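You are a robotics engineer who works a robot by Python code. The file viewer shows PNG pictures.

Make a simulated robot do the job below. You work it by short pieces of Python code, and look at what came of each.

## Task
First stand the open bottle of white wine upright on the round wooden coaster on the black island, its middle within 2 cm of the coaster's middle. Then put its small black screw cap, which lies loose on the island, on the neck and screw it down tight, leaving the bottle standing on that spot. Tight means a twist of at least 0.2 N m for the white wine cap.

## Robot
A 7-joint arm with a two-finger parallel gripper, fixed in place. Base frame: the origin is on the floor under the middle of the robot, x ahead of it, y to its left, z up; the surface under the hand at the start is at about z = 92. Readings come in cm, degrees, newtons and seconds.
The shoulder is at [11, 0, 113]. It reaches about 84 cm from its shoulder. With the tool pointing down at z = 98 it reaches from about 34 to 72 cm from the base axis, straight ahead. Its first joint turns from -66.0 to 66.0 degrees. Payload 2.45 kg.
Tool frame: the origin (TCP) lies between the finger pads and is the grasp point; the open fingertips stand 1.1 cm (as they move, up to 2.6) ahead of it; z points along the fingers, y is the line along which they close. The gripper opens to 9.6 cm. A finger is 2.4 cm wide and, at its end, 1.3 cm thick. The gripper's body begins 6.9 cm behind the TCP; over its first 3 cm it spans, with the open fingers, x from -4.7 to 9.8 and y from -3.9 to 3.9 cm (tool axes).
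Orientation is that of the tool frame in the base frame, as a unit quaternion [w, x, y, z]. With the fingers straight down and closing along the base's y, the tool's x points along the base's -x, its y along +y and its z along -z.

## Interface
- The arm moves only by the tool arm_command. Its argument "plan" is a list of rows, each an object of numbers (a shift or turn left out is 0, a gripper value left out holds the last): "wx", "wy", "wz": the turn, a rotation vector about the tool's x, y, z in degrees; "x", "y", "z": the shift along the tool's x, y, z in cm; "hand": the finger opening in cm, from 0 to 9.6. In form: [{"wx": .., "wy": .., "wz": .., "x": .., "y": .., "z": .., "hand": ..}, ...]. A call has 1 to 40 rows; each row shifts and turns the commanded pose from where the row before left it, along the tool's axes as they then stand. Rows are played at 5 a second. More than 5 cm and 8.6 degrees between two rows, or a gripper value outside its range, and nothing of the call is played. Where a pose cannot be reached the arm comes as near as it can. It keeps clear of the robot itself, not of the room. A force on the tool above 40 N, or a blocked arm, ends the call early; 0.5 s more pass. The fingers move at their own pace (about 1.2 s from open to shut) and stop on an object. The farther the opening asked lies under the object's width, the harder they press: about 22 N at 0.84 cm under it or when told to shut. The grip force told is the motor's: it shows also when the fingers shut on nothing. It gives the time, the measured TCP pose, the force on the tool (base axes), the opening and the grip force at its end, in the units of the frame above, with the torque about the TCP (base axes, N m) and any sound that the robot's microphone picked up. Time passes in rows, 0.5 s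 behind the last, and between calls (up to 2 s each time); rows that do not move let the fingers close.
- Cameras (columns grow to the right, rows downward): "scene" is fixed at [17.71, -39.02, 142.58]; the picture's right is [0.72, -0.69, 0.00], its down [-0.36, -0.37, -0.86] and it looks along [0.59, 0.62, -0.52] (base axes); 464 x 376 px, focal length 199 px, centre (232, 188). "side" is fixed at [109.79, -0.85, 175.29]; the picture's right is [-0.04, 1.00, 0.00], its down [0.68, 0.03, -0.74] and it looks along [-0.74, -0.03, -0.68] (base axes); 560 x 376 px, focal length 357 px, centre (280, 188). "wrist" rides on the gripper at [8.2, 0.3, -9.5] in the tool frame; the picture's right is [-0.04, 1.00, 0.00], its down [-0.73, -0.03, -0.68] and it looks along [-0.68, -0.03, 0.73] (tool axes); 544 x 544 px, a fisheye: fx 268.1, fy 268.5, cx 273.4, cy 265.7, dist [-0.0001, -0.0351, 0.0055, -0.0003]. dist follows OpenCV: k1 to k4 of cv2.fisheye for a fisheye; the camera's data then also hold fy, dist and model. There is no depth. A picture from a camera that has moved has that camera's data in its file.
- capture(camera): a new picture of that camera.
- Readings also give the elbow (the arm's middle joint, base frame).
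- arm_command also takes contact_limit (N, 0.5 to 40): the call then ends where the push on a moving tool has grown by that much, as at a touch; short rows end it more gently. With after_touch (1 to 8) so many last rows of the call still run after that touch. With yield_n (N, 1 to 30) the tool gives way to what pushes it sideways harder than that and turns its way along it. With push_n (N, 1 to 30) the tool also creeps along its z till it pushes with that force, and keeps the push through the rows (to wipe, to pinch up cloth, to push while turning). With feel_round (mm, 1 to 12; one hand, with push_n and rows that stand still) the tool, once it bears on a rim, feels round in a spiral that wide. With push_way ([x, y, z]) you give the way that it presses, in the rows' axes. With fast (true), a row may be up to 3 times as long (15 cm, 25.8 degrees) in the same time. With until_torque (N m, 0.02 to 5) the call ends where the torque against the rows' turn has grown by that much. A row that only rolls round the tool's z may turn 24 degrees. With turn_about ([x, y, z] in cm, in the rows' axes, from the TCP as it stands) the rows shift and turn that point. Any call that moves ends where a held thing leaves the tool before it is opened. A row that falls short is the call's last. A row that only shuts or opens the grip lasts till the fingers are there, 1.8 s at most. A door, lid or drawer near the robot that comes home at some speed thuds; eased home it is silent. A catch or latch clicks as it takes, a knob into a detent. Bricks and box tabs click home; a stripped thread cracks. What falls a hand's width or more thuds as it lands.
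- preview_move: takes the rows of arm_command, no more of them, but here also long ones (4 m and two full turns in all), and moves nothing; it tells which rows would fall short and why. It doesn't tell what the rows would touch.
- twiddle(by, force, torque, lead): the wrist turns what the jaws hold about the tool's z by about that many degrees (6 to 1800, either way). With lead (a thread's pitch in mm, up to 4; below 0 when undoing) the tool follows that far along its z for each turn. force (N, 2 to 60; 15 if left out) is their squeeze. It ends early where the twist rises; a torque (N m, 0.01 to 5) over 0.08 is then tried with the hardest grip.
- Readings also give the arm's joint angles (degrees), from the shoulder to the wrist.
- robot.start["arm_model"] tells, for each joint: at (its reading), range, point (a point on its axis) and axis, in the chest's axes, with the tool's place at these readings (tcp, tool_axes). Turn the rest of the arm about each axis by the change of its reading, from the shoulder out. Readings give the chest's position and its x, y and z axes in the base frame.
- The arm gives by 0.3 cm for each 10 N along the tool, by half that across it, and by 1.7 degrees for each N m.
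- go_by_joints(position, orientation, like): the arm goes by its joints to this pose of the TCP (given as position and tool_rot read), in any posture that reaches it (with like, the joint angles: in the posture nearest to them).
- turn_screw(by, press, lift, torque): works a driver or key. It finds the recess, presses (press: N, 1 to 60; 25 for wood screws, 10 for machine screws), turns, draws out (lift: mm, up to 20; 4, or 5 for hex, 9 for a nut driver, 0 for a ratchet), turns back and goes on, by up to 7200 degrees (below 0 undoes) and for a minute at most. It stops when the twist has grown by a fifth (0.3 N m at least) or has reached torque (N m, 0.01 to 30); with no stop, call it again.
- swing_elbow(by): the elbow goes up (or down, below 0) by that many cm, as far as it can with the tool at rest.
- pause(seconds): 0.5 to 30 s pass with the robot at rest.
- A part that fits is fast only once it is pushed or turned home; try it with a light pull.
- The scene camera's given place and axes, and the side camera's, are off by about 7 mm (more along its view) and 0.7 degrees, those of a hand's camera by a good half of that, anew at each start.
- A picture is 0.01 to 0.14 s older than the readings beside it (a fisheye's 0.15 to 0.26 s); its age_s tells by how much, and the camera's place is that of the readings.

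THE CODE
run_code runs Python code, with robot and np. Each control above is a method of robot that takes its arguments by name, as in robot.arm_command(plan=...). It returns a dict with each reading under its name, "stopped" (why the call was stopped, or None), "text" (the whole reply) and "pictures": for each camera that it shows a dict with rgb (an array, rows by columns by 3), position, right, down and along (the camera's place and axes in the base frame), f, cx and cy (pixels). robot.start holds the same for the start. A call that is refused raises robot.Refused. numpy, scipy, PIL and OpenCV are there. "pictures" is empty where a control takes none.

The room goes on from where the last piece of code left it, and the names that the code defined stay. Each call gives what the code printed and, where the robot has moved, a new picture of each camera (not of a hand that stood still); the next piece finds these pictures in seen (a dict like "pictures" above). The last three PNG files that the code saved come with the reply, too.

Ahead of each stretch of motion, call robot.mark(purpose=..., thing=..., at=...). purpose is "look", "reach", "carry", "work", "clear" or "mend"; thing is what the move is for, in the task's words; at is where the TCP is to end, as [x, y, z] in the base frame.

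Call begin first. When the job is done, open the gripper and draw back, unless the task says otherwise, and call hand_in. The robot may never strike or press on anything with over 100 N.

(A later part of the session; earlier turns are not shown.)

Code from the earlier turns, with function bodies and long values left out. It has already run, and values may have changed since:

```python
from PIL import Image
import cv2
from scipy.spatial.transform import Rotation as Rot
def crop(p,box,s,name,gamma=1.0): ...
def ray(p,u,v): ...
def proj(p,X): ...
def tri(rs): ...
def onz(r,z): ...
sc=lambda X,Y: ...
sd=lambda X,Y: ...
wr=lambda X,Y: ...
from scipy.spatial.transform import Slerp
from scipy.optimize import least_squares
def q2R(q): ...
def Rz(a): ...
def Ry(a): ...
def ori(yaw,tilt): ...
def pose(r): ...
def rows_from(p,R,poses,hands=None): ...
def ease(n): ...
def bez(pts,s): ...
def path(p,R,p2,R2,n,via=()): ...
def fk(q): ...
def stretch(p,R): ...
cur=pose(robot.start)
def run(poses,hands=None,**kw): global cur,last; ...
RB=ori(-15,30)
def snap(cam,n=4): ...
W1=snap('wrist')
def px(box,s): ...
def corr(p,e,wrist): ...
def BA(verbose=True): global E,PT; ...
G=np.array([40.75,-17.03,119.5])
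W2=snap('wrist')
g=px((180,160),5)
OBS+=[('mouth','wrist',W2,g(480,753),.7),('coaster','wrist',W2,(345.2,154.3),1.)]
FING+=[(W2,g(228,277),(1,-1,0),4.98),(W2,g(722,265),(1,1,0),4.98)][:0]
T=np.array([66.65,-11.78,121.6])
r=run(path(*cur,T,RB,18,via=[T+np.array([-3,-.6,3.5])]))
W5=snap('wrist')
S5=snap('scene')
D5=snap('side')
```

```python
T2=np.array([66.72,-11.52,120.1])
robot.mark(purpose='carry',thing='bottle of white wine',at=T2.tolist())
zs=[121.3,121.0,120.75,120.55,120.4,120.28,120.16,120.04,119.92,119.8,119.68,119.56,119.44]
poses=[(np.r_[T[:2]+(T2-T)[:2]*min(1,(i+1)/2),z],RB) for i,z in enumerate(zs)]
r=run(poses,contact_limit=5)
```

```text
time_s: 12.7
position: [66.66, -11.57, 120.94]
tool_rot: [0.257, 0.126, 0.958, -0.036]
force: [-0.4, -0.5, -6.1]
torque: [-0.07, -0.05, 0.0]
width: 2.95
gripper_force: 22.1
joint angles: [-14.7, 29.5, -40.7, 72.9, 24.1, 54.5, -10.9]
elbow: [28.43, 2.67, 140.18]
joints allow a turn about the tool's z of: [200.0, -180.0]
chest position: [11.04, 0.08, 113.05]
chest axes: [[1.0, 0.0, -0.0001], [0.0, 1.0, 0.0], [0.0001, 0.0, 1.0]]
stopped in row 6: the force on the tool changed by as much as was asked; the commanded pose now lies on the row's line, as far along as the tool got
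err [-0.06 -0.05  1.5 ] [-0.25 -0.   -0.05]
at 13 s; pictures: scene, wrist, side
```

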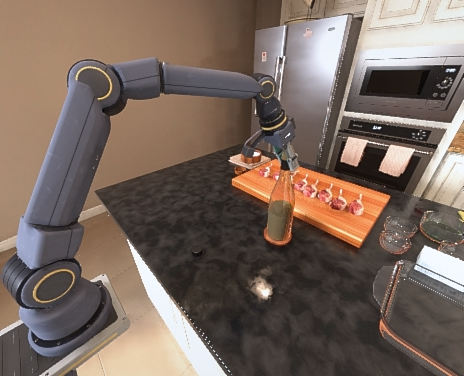

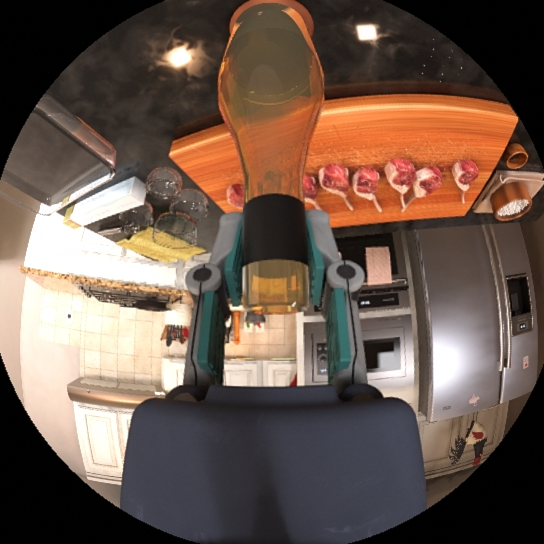

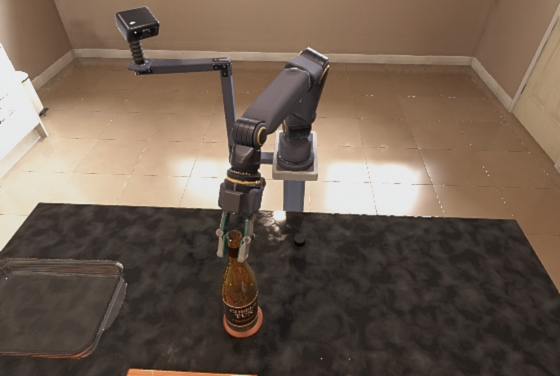

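```python
cur=(np.array([66.72,-11.52,120.94]),RB)
p1=cur[0].copy()
r=run([(p1-[0,0,.1],RB),(p1-[0,0,.2],RB)])
W6=snap('wrist');S6=snap('scene');D6=snap('side')
crop(W6,(190,0,360,130),6,'a.png',0.7)
crop(D6,(200,220,290,350),8,'c.png',0.8)
```

```text
time_s: 13.3
position: [66.68, -11.71, 120.9]
tool_rot: [0.257, 0.127, 0.957, -0.035]
force: [0.6, -0.7, -2.5]
torque: [0.01, 0.05, 0.01]
width: 2.95
gripper_force: 21.9
joint angles: [-14.4, 29.5, -40.5, 72.8, 24.2, 54.5, -11.0]
elbow: [28.43, 2.67, 140.18]
joints allow a turn about the tool's z of: [200.0, -180.0]
chest position: [11.04, 0.08, 113.05]
chest axes: [[1.0, 0.0, -0.0001], [0.0, 1.0, 0.0], [0.0001, 0.0, 1.0]]
err [-0.04 -0.19  0.16] [-0.11 -0.05 -0.14]
at 13 s; pictures: scene, wrist, side, a.png, c.png
```

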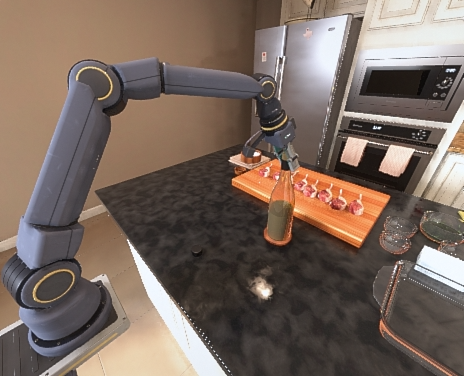

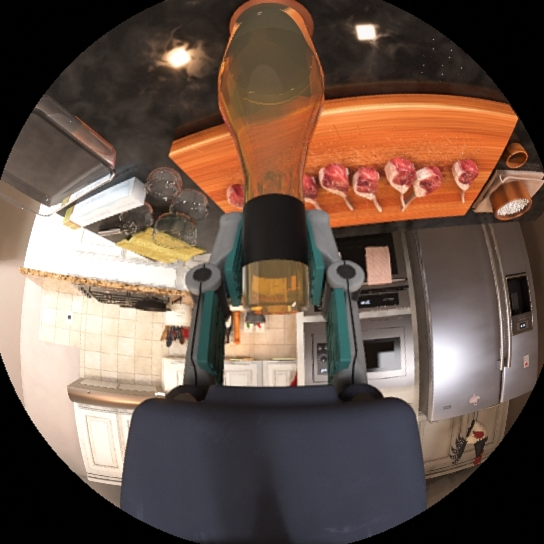

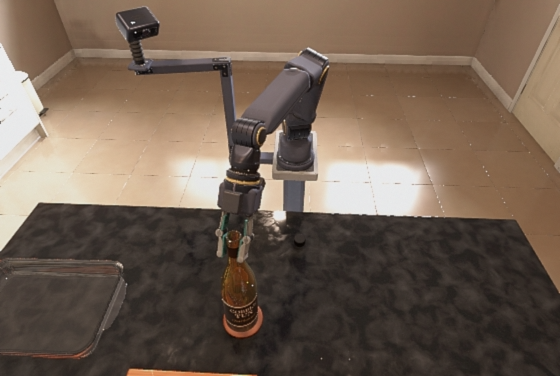

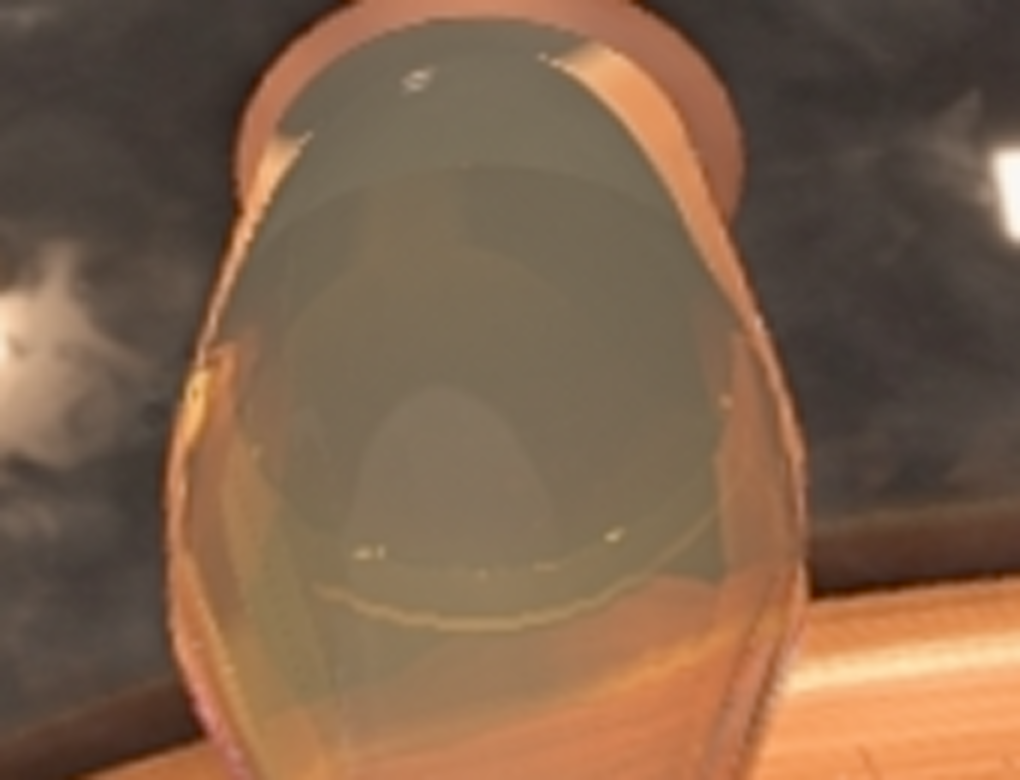

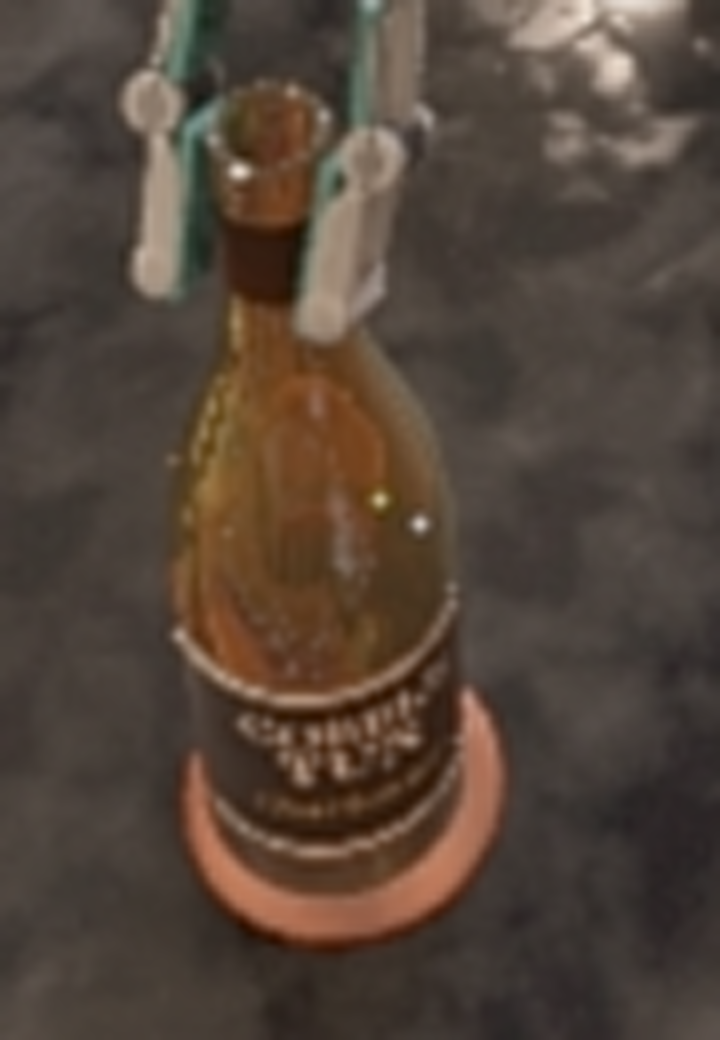

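```python
robot.mark(purpose='clear',thing='bottle of white wine',at=(cur[0]-RB[:,2]*8).tolist())
r=run([cur],hands=[5.5])
W7=snap('wrist');S7=snap('scene');D7=snap('side')
crop(W7,(180,160,380,380),5,'a.png',0.7)
ax=np.array([66.45,-11.65,124.2]);cT=np.array([.35,0,2.2])
def cone(yaw,c,tilt=30,cT_=None):
    R=ori(yaw,tilt);return (c-R@(cT if cT_ is None else cT_),R)
for dz in (0,2):
  for ys in (np.arange(-12,75,6),np.arange(-12,-99,-6)):
    ps=[cone(y,ax+[0,0,dz]) for y in ys]
    print(dz,[(int(y),round(float(stretch(*q)),1)) for y,q in zip(ys,ps)][6:])
    print(robot.preview_move(plan=rows_from(*cur,ps))['text'])
for y in (45,55,65):
    q=cone(y,np.array([42.05,2.05,93.1]))
    ps=path(*cur,*q,20,via=[cur[0]-RB[:,2]*20,q[0]-q[1][:,2]*25])
    print(y,min(stretch(*k) for k in ps),robot.preview_move(plan=rows_from(*cur,ps))['text'])
```

```text
time_s: 15.2
position: [66.67, -11.54, 120.88]
tool_rot: [0.258, 0.126, 0.957, -0.036]
force: [-0.4, 0.3, 0.8]
mean force: [0.63, -0.51, -1.87]
torque: [-0.02, 0.01, -0.02]
width: 5.5
gripper_force: 0.2
joint angles: [-14.7, 29.4, -40.6, 73.0, 23.9, 54.4, -10.8]
elbow: [28.43, 2.67, 140.18]
joints allow a turn about the tool's z of: [200.0, -180.0]
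chest position: [11.03, 0.08, 113.05]
chest axes: [[1.0, 0.0, 0.0], [0.0, 1.0, 0.0], [0.0, 0.0, 1.0]]
err [-0.05 -0.02  0.14] [-0.27 -0.14 -0.06]
0 [(24, 57.5), (30, 58.2), (36, 59.0), (42, 59.9), (48, 60.9), (54, 61.9), (60, 62.9), (66, 64.0), (72, 65.0)]
would fall short: row 13, 14, 15 (row 13: the arm is stretched; short by 0.1 cm and 3.0 degrees; no clear posture reaches the last pose from here; it does with the tool turned by [-8.0, -25.0, -15.0] degrees about the base axes)
0 [(-48, 57.5), (-54, 58.2), (-60, 59.0), (-66, 60.0), (-72, 60.9), (-78, 61.9), (-84, 62.9), (-90, 64.0), (-96, 65.0)]
would fall short: row 14, 15 (row 14: the arm is stretched; short by 0.4 cm and 8.0 degrees; no clear posture reaches the last pose from here; it does with the tool turned by [-3.0, -26.0, 15.0] degrees about the base axes)
2 [(24, 58.6), (30, 59.3), (36, 60.1), (42, 61.0), (48, 62.0), (54, 62.9), (60, 64.0), (66, 65.0), (72, 66.0)]
would fall short: row 12, 13, 14, 15 (row 12: the arm is stretched; short by 0.1 cm and 3.0 degrees; no clear posture reaches the last pose from here; it does with the tool turned by [-8.0, -25.0, -15.0] degrees about the base axes)
2 [(-48, 58.6), (-54, 59.3), (-60, 60.2), (-66, 61.0), (-72, 62.0), (-78, 63.0), (-84, 64.0), (-90, 65.0), (-96, 66.1)]
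would fall short: row 12, 13, 14, 15 (row 12: the arm is stretched; short by 0.2 cm and 3.0 degrees; no clear posture reaches the last pose from here; it does with the tool turned by [-3.0, -26.0, 15.0] degrees about the base axes)
45 22.83236809097935 every row is in reach
55 24.85879844838178 every row is in reach
65 27.019142178832563 every row is in reach
at 15 s; pictures: scene, wrist, side, a.png
```

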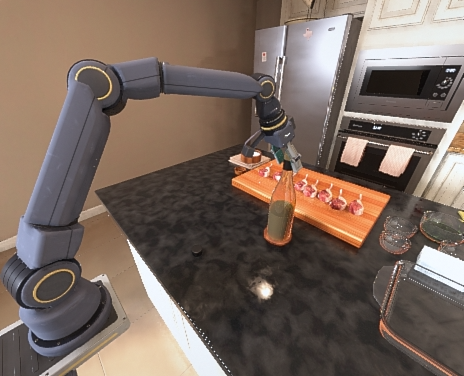

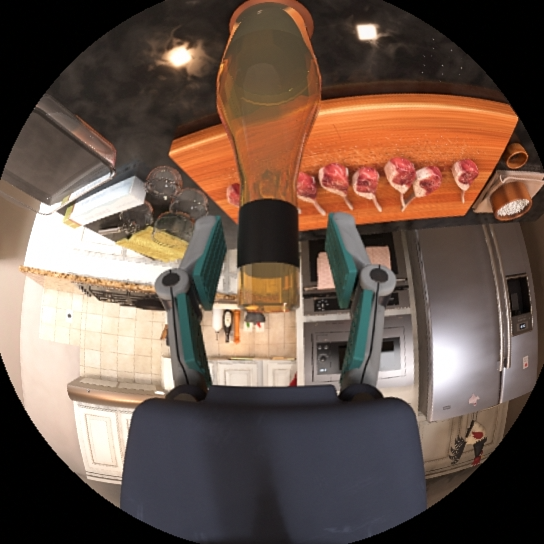

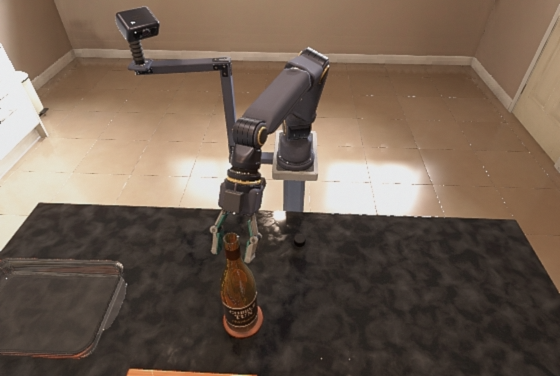

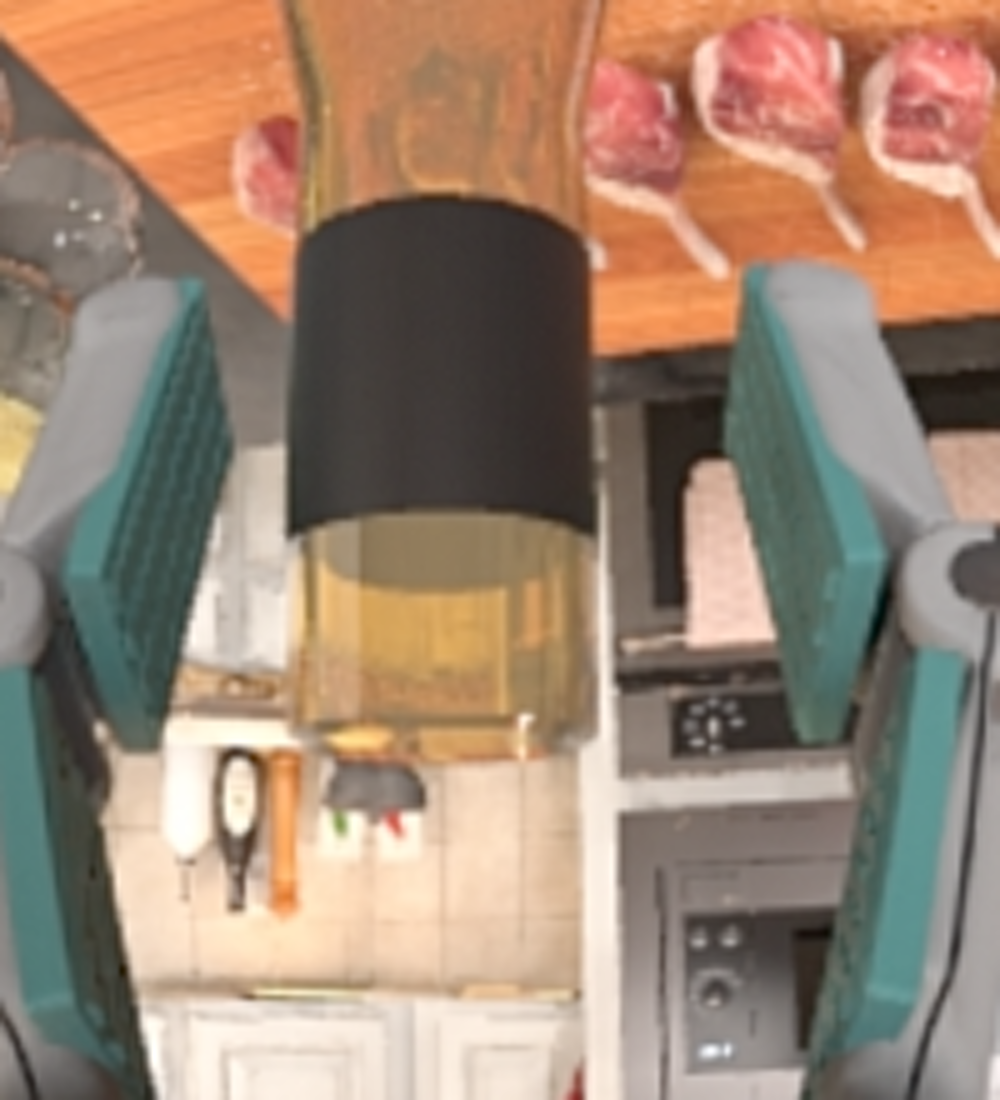

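```python
from scipy.ndimage import map_coordinates,gaussian_filter1d
W7b=snap('wrist');S7=snap('scene');D7=snap('side')
print('change',np.abs(W7b['rgb']-W7['rgb'])[190:320,230:310].mean())
W7=W7b
def cyl_pts(p,c,rad,z0,z1,parts,axis=None):
    # outline samples of an upright cylinder seen from p: (points, points nudged outward)
    v=p['position'][:2]-c[:2];D=np.linalg.norm(v);a0=np.arctan2(v[1],v[0]);t=np.arccos(min(1,rad/D))
    X=[];Y=[]
    def pt(a,z,r=rad): return [c[0]+r*np.cos(a),c[1]+r*np.sin(a),z]
    for s,nm in((-1,'L'),(1,'R')):
        if nm in parts:
            for z in np.linspace(z0,z1,12)[1:-1]: X.append(pt(a0+s*t,z));Y.append(pt(a0+s*t,z,rad+.05))
    for z,s,nm in((z0,-1,'b'),(z1,1,'t')):
        if nm in parts:
            for a_ in np.linspace(-.9,.9,13): X.append(pt(a0+a_,z));Y.append(pt(a0+a_,z+s*.05))
    U=proj(p,np.array(X));N=proj(p,np.array(Y))-U
    return U,N/np.linalg.norm(N,axis=1)[:,None]
def edges(p,U,N,w=3,sign=1):
    im=np.asarray(p['rgb'],float).mean(2);s=np.arange(-w-1,w+1.01,.1);out=[];st=[]
    for u,n in zip(U,N):
        tt=np.array([-n[1],n[0]])
        v=np.mean([map_coordinates(im,[u[1]+s*n[1]+k*tt[1],u[0]+s*n[0]+k*tt[0]],order=1) for k in(-.7,0,.7)],0)
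        gq=gaussian_filter1d(v,5,order=1)*10;gq=np.abs(gq) if sign==0 else gq*sign
        i=10+np.argmax(gq[10:-10]);out.append(u+s[i]*n);st.append(gq[i])
    return np.array(out),np.array(st)
def fitband(p,x0,rad=1.48,parts='LRbt'):
    q=corr(p,E['wrist'],True);x=np.array(x0,float)
    for w in(7,3,2):
        U,N=cyl_pts(q,x,rad,x[2],x[3],parts);M,st=edges(q,U,N,w)
        s=least_squares(lambda x:((cyl_pts(q,x,rad,x[2],x[3],parts)[0]-M)*N).sum(1),x,loss='soft_l1',f_scale=.3);x=s.x
    print('band',x,'h',round(x[3]-x[2],3),'rms',s.fun.std().round(2));return x,M,N
def overlay(p,box,s,name,ptsets,gamma=.7):
    im=p['rgb'][box[1]:box[3],box[0]:box[2]];im=(255*(im/255.)**gamma).astype(np.uint8)
    im=np.ascontiguousarray(cv2.resize(im,None,fx=s,fy=s,interpolation=cv2.INTER_CUBIC))
    for U,col in zip(ptsets,[(255,0,0),(0,255,0),(0,150,255),(255,255,0)]):
        for u in U: cv2.circle(im,(int((u[0]+.5-box[0])*s),int((u[1]+.5-box[1])*s)),2,col,-1)
    Image.fromarray(im).save(name)
B1=fitband(W1,[40.5,-17,117,119.9]);B2=fitband(W2,[40.5,-17,117,119.9]);B7=fitband(W7,[67.1,-12,118.2,121.1])
overlay(W1,(240,130,320,240),8,'a.png',[B1[1]]);overlay(W7,(220,180,320,330),7,'b.png',[B7[1]])
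crop(D7,(200,220,290,350),8,'c.png',0.8)
```

```text
change 3.912852564102564
band [ 40.79 -17.08 117.04 120.22] h 3.172 rms 0.28
band [ 40.53 -17.01 117.41 119.88] h 2.469 rms 0.68
band [ 66.86 -11.85 118.52 121.6 ] h 3.08 rms 0.3
at 15 s; pictures: a.png, b.png, c.png
```

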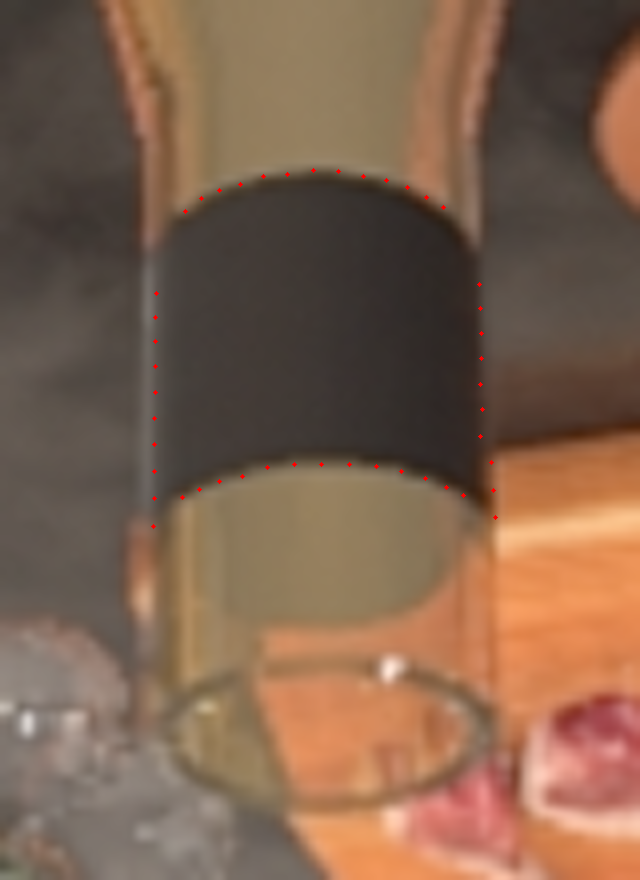

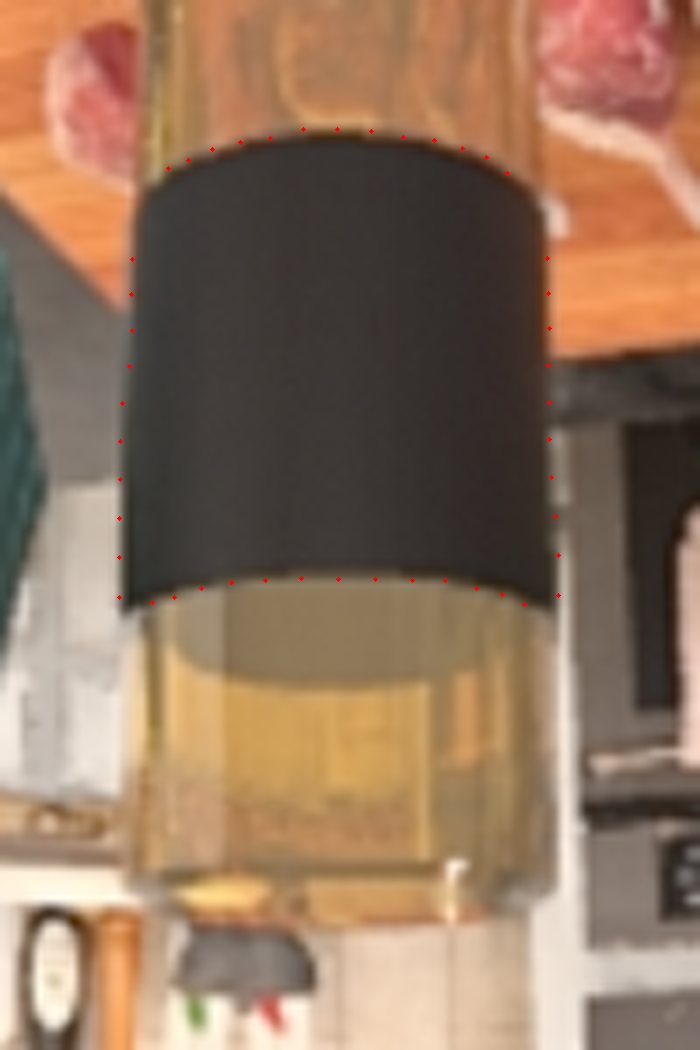

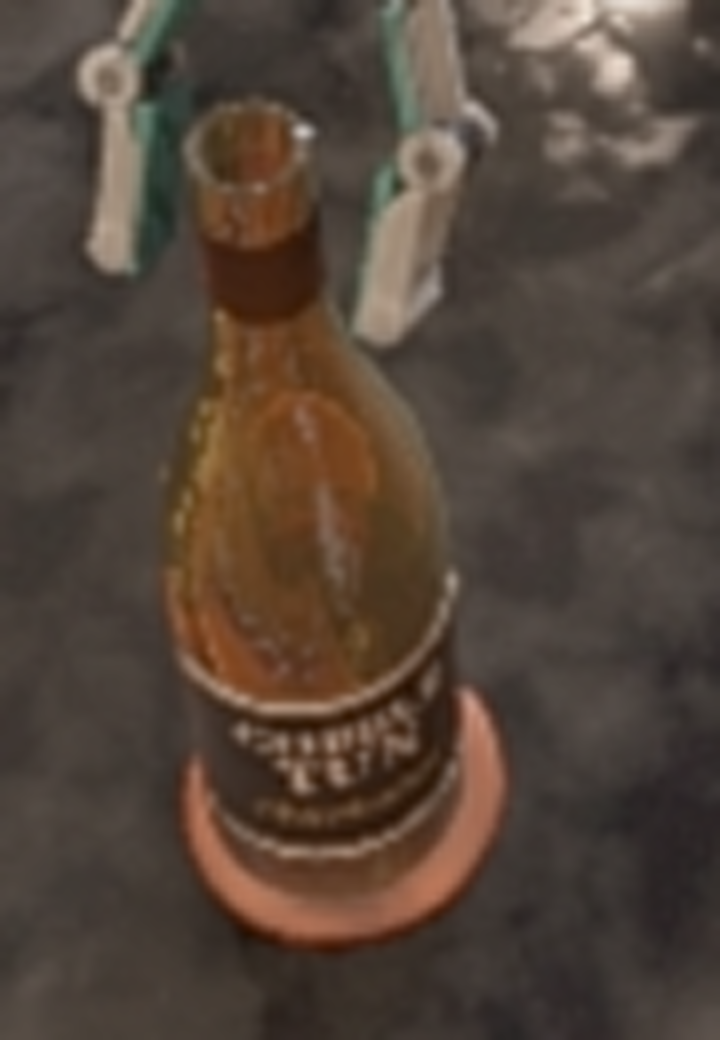

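```python
RC=ori(56,30)
capc=np.array([42.05,2.05,93.1])
gc=capc-RC@cT
prec=gc+np.array([0,0,4.0])-RC[:,2]*0.5
dirB=Rz(-15)@np.array([1,0,0.])
n=20
sl=Slerp([0,1],Rot.from_matrix([RB,RC]))
def sm(t): t=np.clip(t,0,1);return t*t*(3-2*t)
ps=[(bez([cur[0],cur[0]-dirB*14+[0,0,1.5],prec+[1,-1,12],prec],s),sl(sm(((i+1)/n-.15)/.85)).as_matrix()) for i,s in enumerate(ease(n))]
def clearance(q,w,axy):
    pts=[[x,s*(w/2+dy),z] for x in np.linspace(-1.2,1.2,5) for s in(-1,1) for dy in(0,1.3) for z in np.linspace(-6,2.5,12)]+[[x,y,-6.9] for x in(-4.7,0,9.8) for y in(-3.9,0,3.9)]
    X=q[0]+np.array(pts)@q[1].T
    rr=np.interp(X[:,2],[92,107,117.5,124],[4,4,1.5,1.5]);dd=np.linalg.norm(X[:,:2]-axy,axis=1)-rr
    return np.min(np.hypot(np.maximum(dd,0),np.maximum(X[:,2]-123.7,0)))
print([round(float(clearance(q,5.5,[66.9,-11.85])),1) for q in ps],min(stretch(*q) for q in ps))
pv=robot.preview_move(plan=rows_from(*cur,ps))['text'];print(pv)
if 'every row' in pv and min(clearance(q,5.5,[66.9,-11.85]) for q in ps)>.7:
    robot.mark(purpose='reach',thing='small black screw cap',at=gc.tolist())
    r=run(ps)
    W8=snap('wrist');S8=snap('scene');D8=snap('side')
    crop(W8,(190,110,370,270),6,'a.png',0.55)
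```

```text
[1.0, 1.0, 0.9, 1.5, 2.9, 4.8, 7.0, 9.0, 10.9, 12.6, 14.2, 15.5, 16.5, 17.7, 18.7, 19.4, 19.8, 20.1, 20.3, 20.4] 25.921152848160084
every row is in reach
time_s: 19.4
position: [41.55, 0.98, 99.56]
tool_rot: [0.227, -0.453, 0.854, 0.119]
force: [-0.4, -0.4, 0.2]
torque: [-0.03, -0.03, -0.03]
width: 5.5
gripper_force: 0.1
joint angles: [-28.5, 19.6, -51.2, 140.7, 72.7, 46.6, -137.7]
elbow: [22.74, 3.93, 142.85]
joints allow a turn about the tool's z of: [310.0, -30.0]
chest position: [11.03, 0.08, 113.05]
chest axes: [[1.0, 0.0, 0.0], [0.0, 1.0, 0.0], [0.0, 0.0, 1.0]]
err [ 0.09 -0.2  -0.05] [-0.33  0.05 -0.15]
at 19 s; pictures: scene, wrist, side, a.png
```

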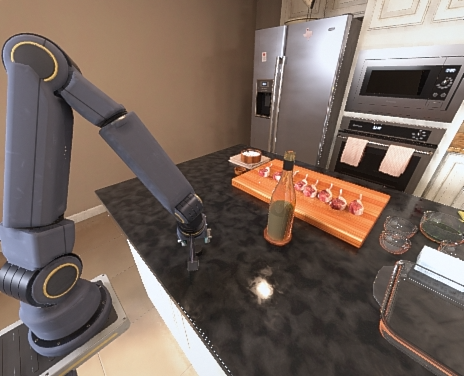

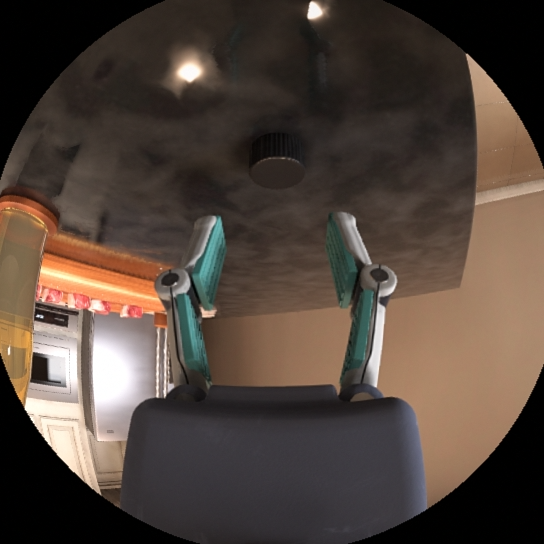

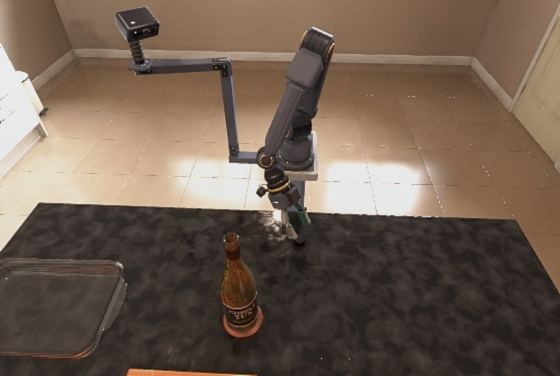

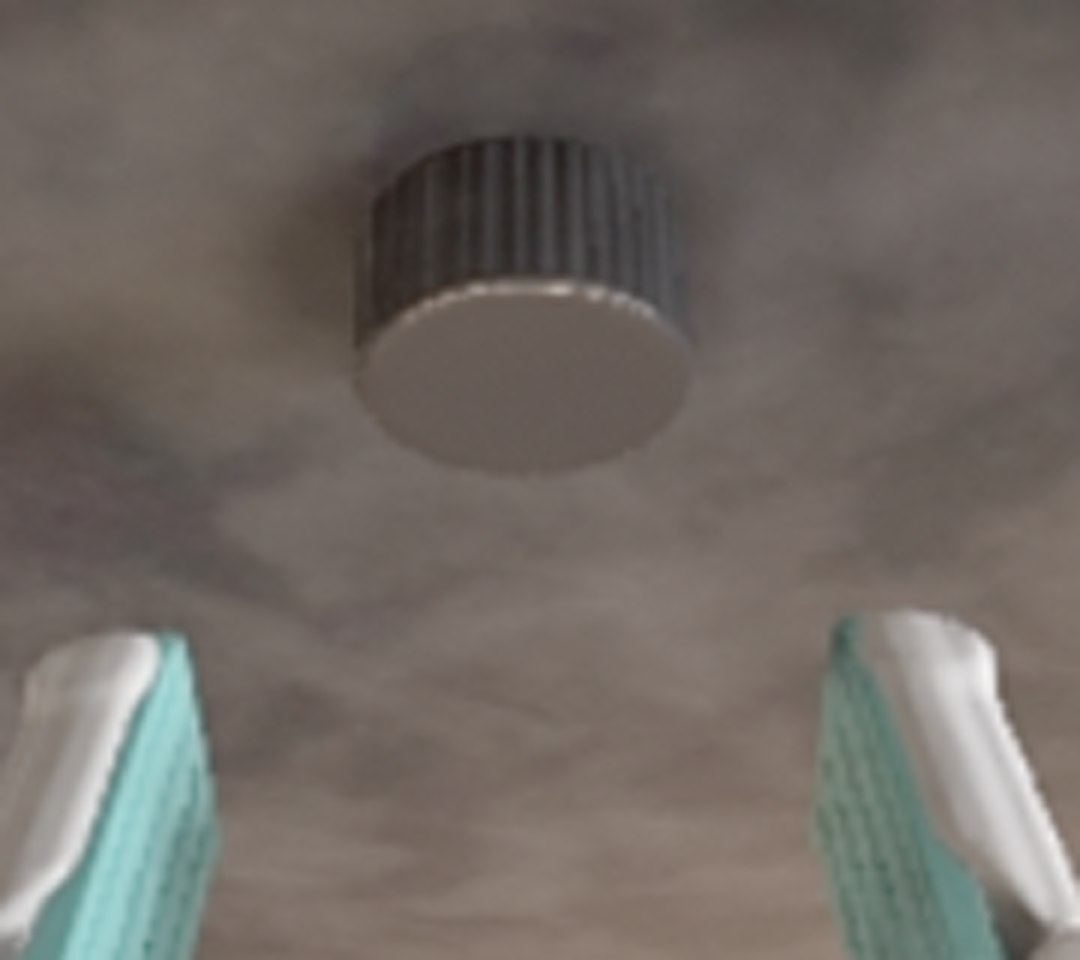

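```python
h=px((190,110),6)
q=corr(W8,E['wrist'],True)
near=onz(ray(q,*h(524,286)),93.85);far=onz(ray(q,*h(526,476)),93.85)
ctr=(near+far)/2;print(near,far,ctr,np.linalg.norm(near-far))
print(onz(ray(q,*h(354,383)),93.85),onz(ray(q,*h(695,375)),93.85))
uv=proj(q,ctr)[0]
OBS+=[('cap','wrist',W8,tuple(uv),.6)]
BA()
q=corr(W8,E['wrist'],True);z=PT['cap'][2]
near=onz(ray(q,*h(524,286)),z);far=onz(ray(q,*h(526,476)),z);print('dia',np.linalg.norm(near-far),np.linalg.norm(onz(ray(q,*h(354,383)),z)-onz(ray(q,*h(695,375)),z)))
o,dv=ray(q,*h(524,135));t=np.linalg.norm((near-o)[:2])/np.linalg.norm(dv[:2]);print('bottom',o+t*dv)
def intool(p,uv,y):
    q=corr(p,E['wrist'],True);o,dv=ray(q,*uv);P_,R_=p['tcp'];o=R_.T@(o-P_);dv=R_.T@dv
    return o+dv*(y-o[1])/dv[1]
for uv,y in[(h(187,637),-2.75),(h(219,830),-2.75),(h(836,620),2.75),(h(812,815),2.75)]: print(intool(W8,uv,y))
```

```text
[41.24  0.86 93.85] [43.1   3.48 93.85] [42.17  2.17 93.85] 3.215991723687891
[43.46  1.05 93.85] [40.67  2.97 93.85]
{'scene': array([ 0.8 ,  0.68,  0.33,  0.42, -0.48, -0.41]), 'side': array([ 0.02,  0.01,  0.37, -0.08,  0.16, -0.18]), 'wrist': array([-0.  , -0.02,  0.01,  0.24, -0.03, -0.06])} [0.05 0.03 0.13 0.12 0.11 0.12] [ 1.05  1.58 -2.6 ]
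b1 [80.35 25.63 93.96] [1.01 0.56 0.85]
cap [42.07  2.04 94.01] [0.06 0.09 0.12]
coaster [ 66.91 -11.86  92.98] [0.19 0.13 0.21]
mouth [ 40.42 -16.99 122.22] [0.09 0.04 0.11]
tc [29.33 71.59 90.98] [0.39 0.79 0.71]
[[-0.25 -0.02 -0.96 -0.18  0.67 -0.09 -0.51  0.67 -0.19  0.05 -0.15  0.32
   0.22 -0.23 -0.6  -0.22  0.75  0.39 -0.11  0.08 -0.49 -0.17 -0.1   1.2
   1.15  1.42 -1.28 -1.31]
 [-0.01 -0.53 -1.12  1.61 -0.76  0.29  0.96 -1.13 -0.08  0.06 -0.58 -0.67
   0.02 -0.49  2.22  1.04  0.14 -1.38  0.69 -0.18  0.77 -0.46 -0.33  1.4
  -0.44 -0.89 -0.08  0.02]]
dia 3.1889324072549985 3.358346946968592
bottom [41.13  0.77 91.98]
[ 1.04 -2.75  2.04]
[-0.97 -2.75  1.89]
[1.09 2.75 1.92]
[-1.17  2.75  2.12]
at 19 s; pictures: none, as the robot has not moved
```

```python
cT=np.array([.45,0,2.15]);capc=np.array([42.03,2.03,93.0]);gc=capc-RC@cT
robot.mark(purpose='reach',thing='small black screw cap',at=gc.tolist())
r=run(path(*cur,gc,RC,7),hands=[None]*2+[4.6]*5,contact_limit=5)
W9=snap('wrist')
crop(W9,(190,160,370,320),6,'a.png',0.55)
```

```text
time_s: 21.7
position: [41.65, 1.37, 94.93]
tool_rot: [0.228, -0.453, 0.854, 0.119]
force: [0.5, -0.3, -0.1]
torque: [0.0, 0.0, 0.0]
width: 4.64
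gripper_force: 0.1
joint angles: [-22.4, 30.3, -44.2, 141.5, 87.1, 48.8, -151.9]
elbow: [28.62, 4.92, 139.66]
joints allow a turn about the tool's z of: [320.0, -20.0]
chest position: [11.03, 0.08, 113.05]
chest axes: [[1.0, 0.0, 0.0], [0.0, 1.0, 0.0], [0.0, 0.0, 1.0]]
err [ 0.   -0.09 -0.16] [-0.28 -0.04 -0.16]
at 22 s; pictures: scene, wrist, side, a.png
```

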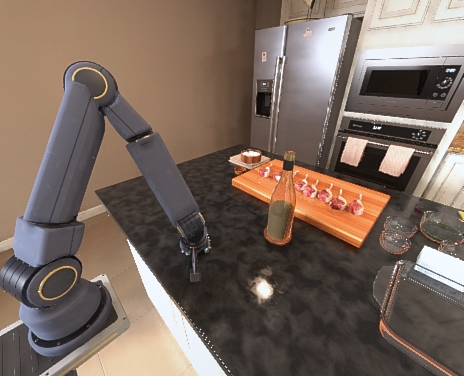

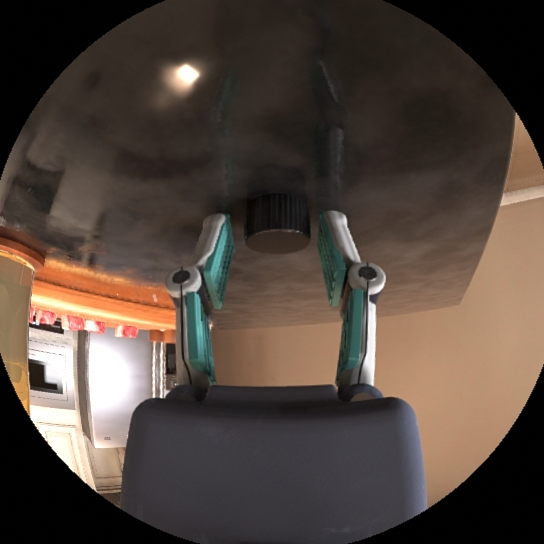

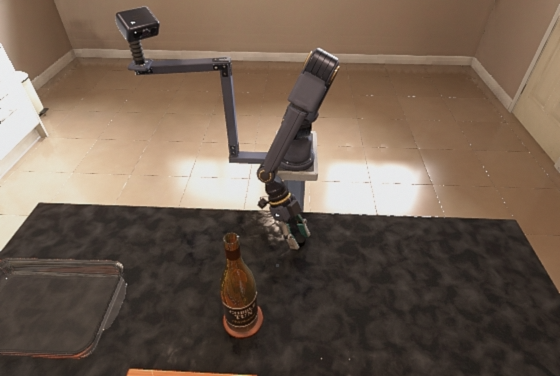

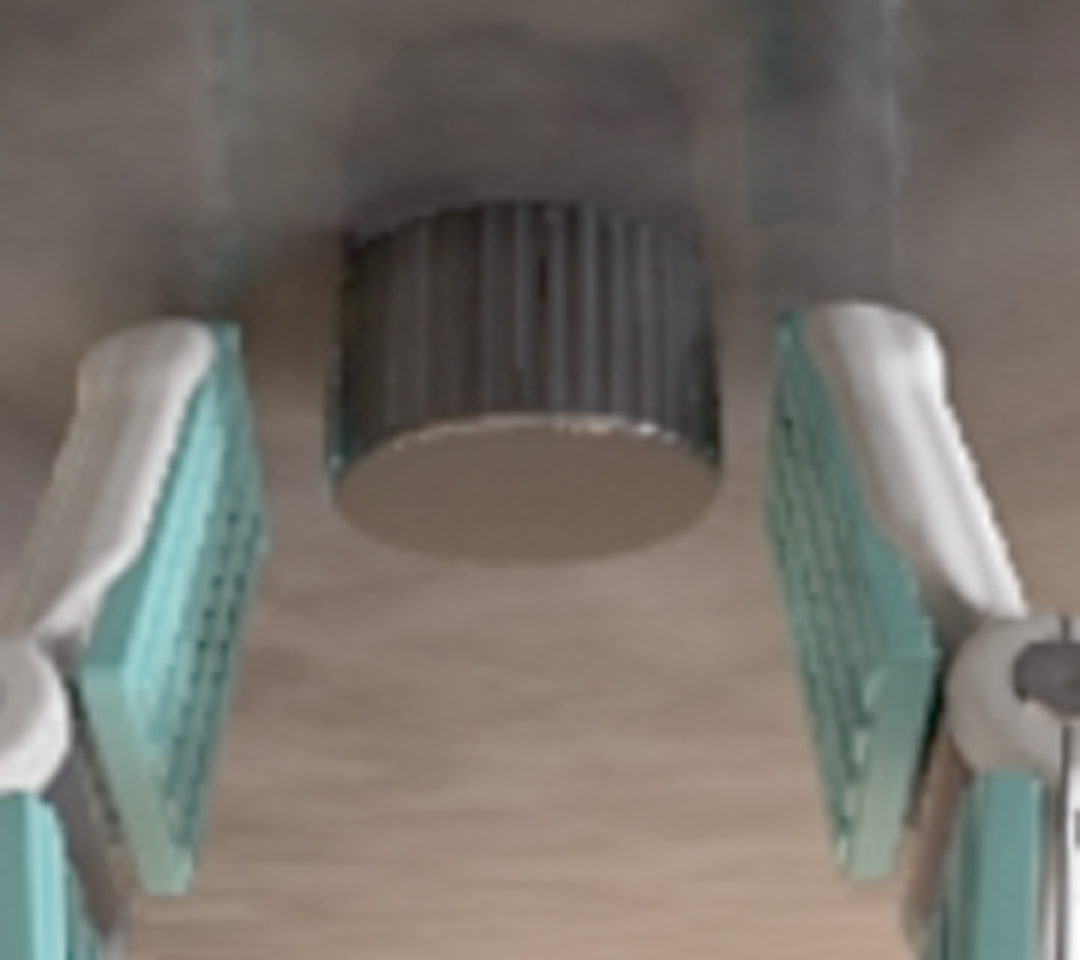

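```python
r=run([cur],hands=[0.0])
W10=snap('wrist')
crop(W10,(190,160,370,320),6,'a.png',0.55)
```

```text
time_s: 22.8
position: [41.65, 1.37, 94.93]
tool_rot: [0.228, -0.453, 0.854, 0.119]
force: [-0.7, 0.5, -0.3]
mean force: [0.26, -0.12, -0.11]
torque: [0.0, 0.0, -0.01]
width: 3.36
gripper_force: 22.1
joint angles: [-22.3, 30.3, -44.2, 141.5, 87.1, 48.8, -151.9]
elbow: [28.56, 4.84, 139.9]
joints allow a turn about the tool's z of: [320.0, -20.0]
chest position: [11.03, 0.08, 113.05]
chest axes: [[1.0, 0.0, 0.0], [0.0, 1.0, 0.0], [0.0, 0.0, 1.0]]
err [ 0.   -0.09 -0.16] [-0.28 -0.04 -0.16]
at 23 s; pictures: scene, wrist, side, a.png
```

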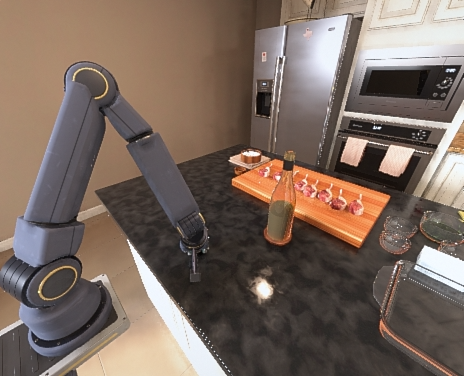

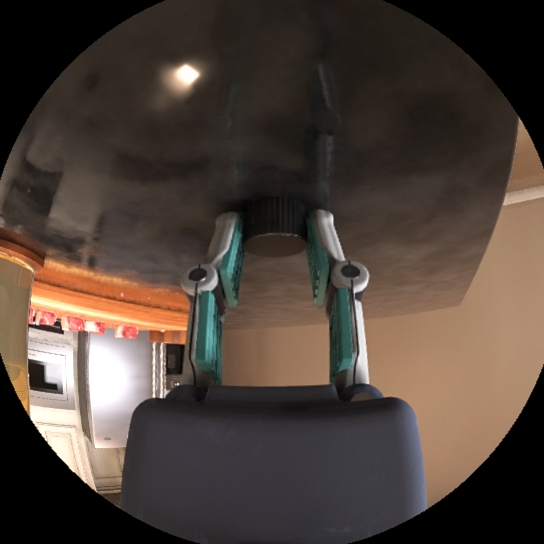

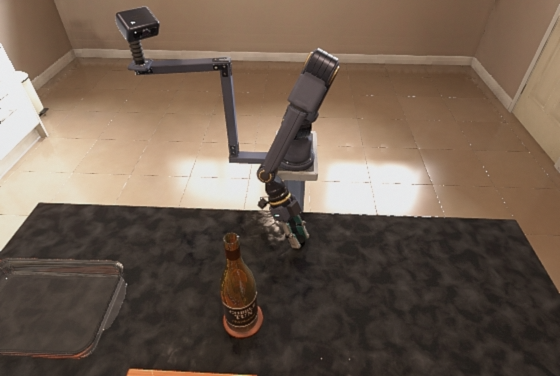

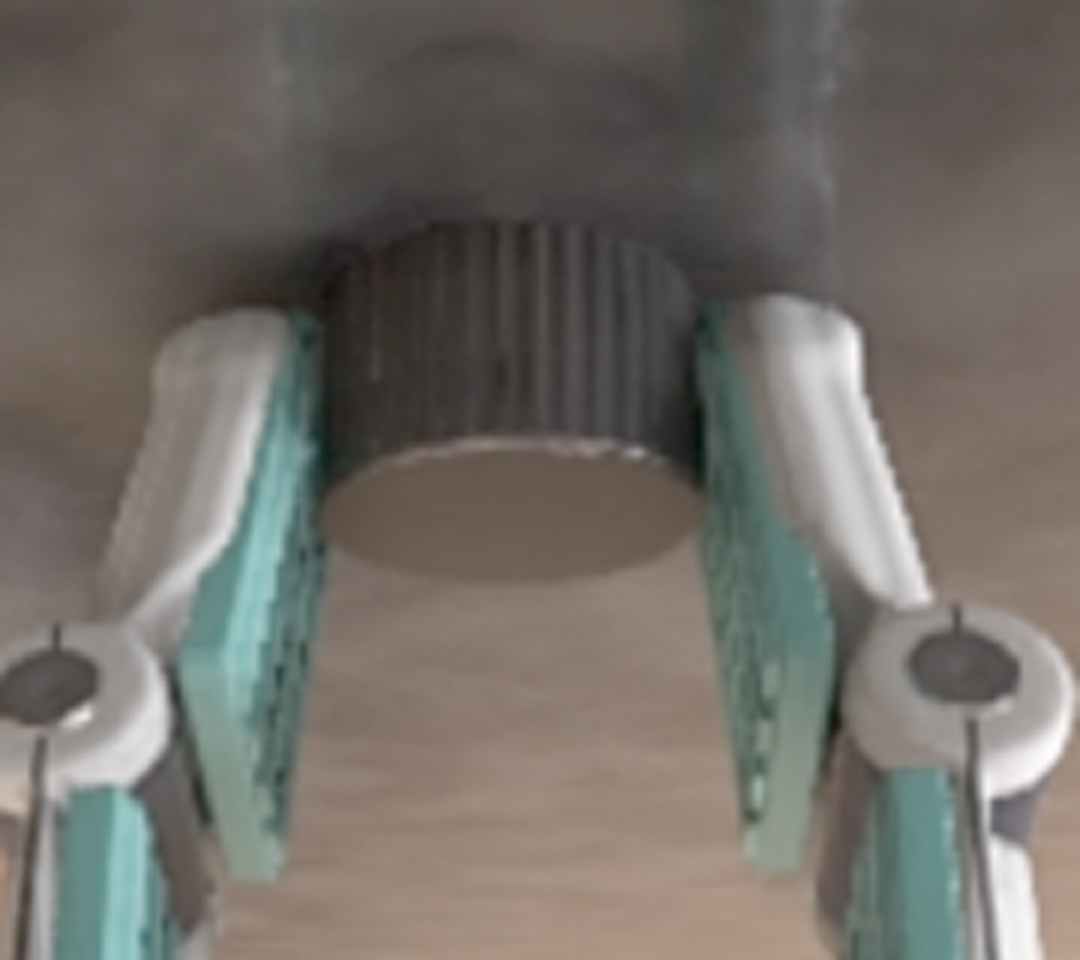

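```python
AX=np.array([66.9,-11.85]);cT=np.array([.3,0,1.95])
q=cone(40,np.r_[AX,125.7])
ps=path(*cur,*q,20,via=[cur[0]+[0,0,20],q[0]+[-12,4,3]])
print([round(float(clearance(k,3.4,AX)),1) for k in ps],max(stretch(*k) for k in ps))
print(np.array([k[0]+k[1]@cT for k in ps])[-7:])
pv=robot.preview_move(plan=rows_from(*cur,ps))['text'];print(pv)
if 'every row' in pv:
    robot.mark(purpose='carry',thing='small black screw cap',at=(q[0]-[0,0,2]).tolist())
    r=run(ps)
    W11=snap('wrist');S11=snap('scene');D11=snap('side')
    crop(W11,(200,100,360,270),6,'a.png',0.6)
    crop(D11,(200,200,270,280),12,'b.png',0.6)
```

```text
[20.6, 20.6, 20.5, 20.7, 20.3, 19.4, 18.5, 17.5, 16.1, 14.1, 11.4, 8.6, 5.9, 3.7, 2.3, 1.6, 1.4, 1.3, 1.1, 1.1] 60.75566984208607
[[ 59.48  -8.75 125.33]
 [ 61.61  -9.75 125.87]
 [ 63.44 -10.55 126.07]
 [ 64.93 -11.14 126.03]
 [ 66.01 -11.54 125.89]
 [ 66.68 -11.77 125.75]
 [ 66.9  -11.85 125.7 ]]
every row is in reach
time_s: 27.3
position: [66.26, -12.38, 127.38]
tool_rot: [0.244, -0.331, 0.907, 0.09]
force: [0.3, -0.3, 0.3]
torque: [0.03, 0.02, -0.01]
width: 3.36
gripper_force: 21.7
joint angles: [7.0, 44.7, -49.7, 35.3, 63.8, 98.7, -67.9]
elbow: [34.43, -5.35, 134.43]
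joints allow a turn about the tool's z of: [240.0, -100.0]
chest position: [11.03, 0.08, 113.05]
chest axes: [[1.0, 0.0, 0.0], [0.0, 1.0, 0.0], [0.0, 0.0, 1.0]]
err [-0.09 -0.07 -0.16] [ 0.17 -0.05  0.12]
at 27 s; pictures: scene, wrist, side, a.png, b.png
```

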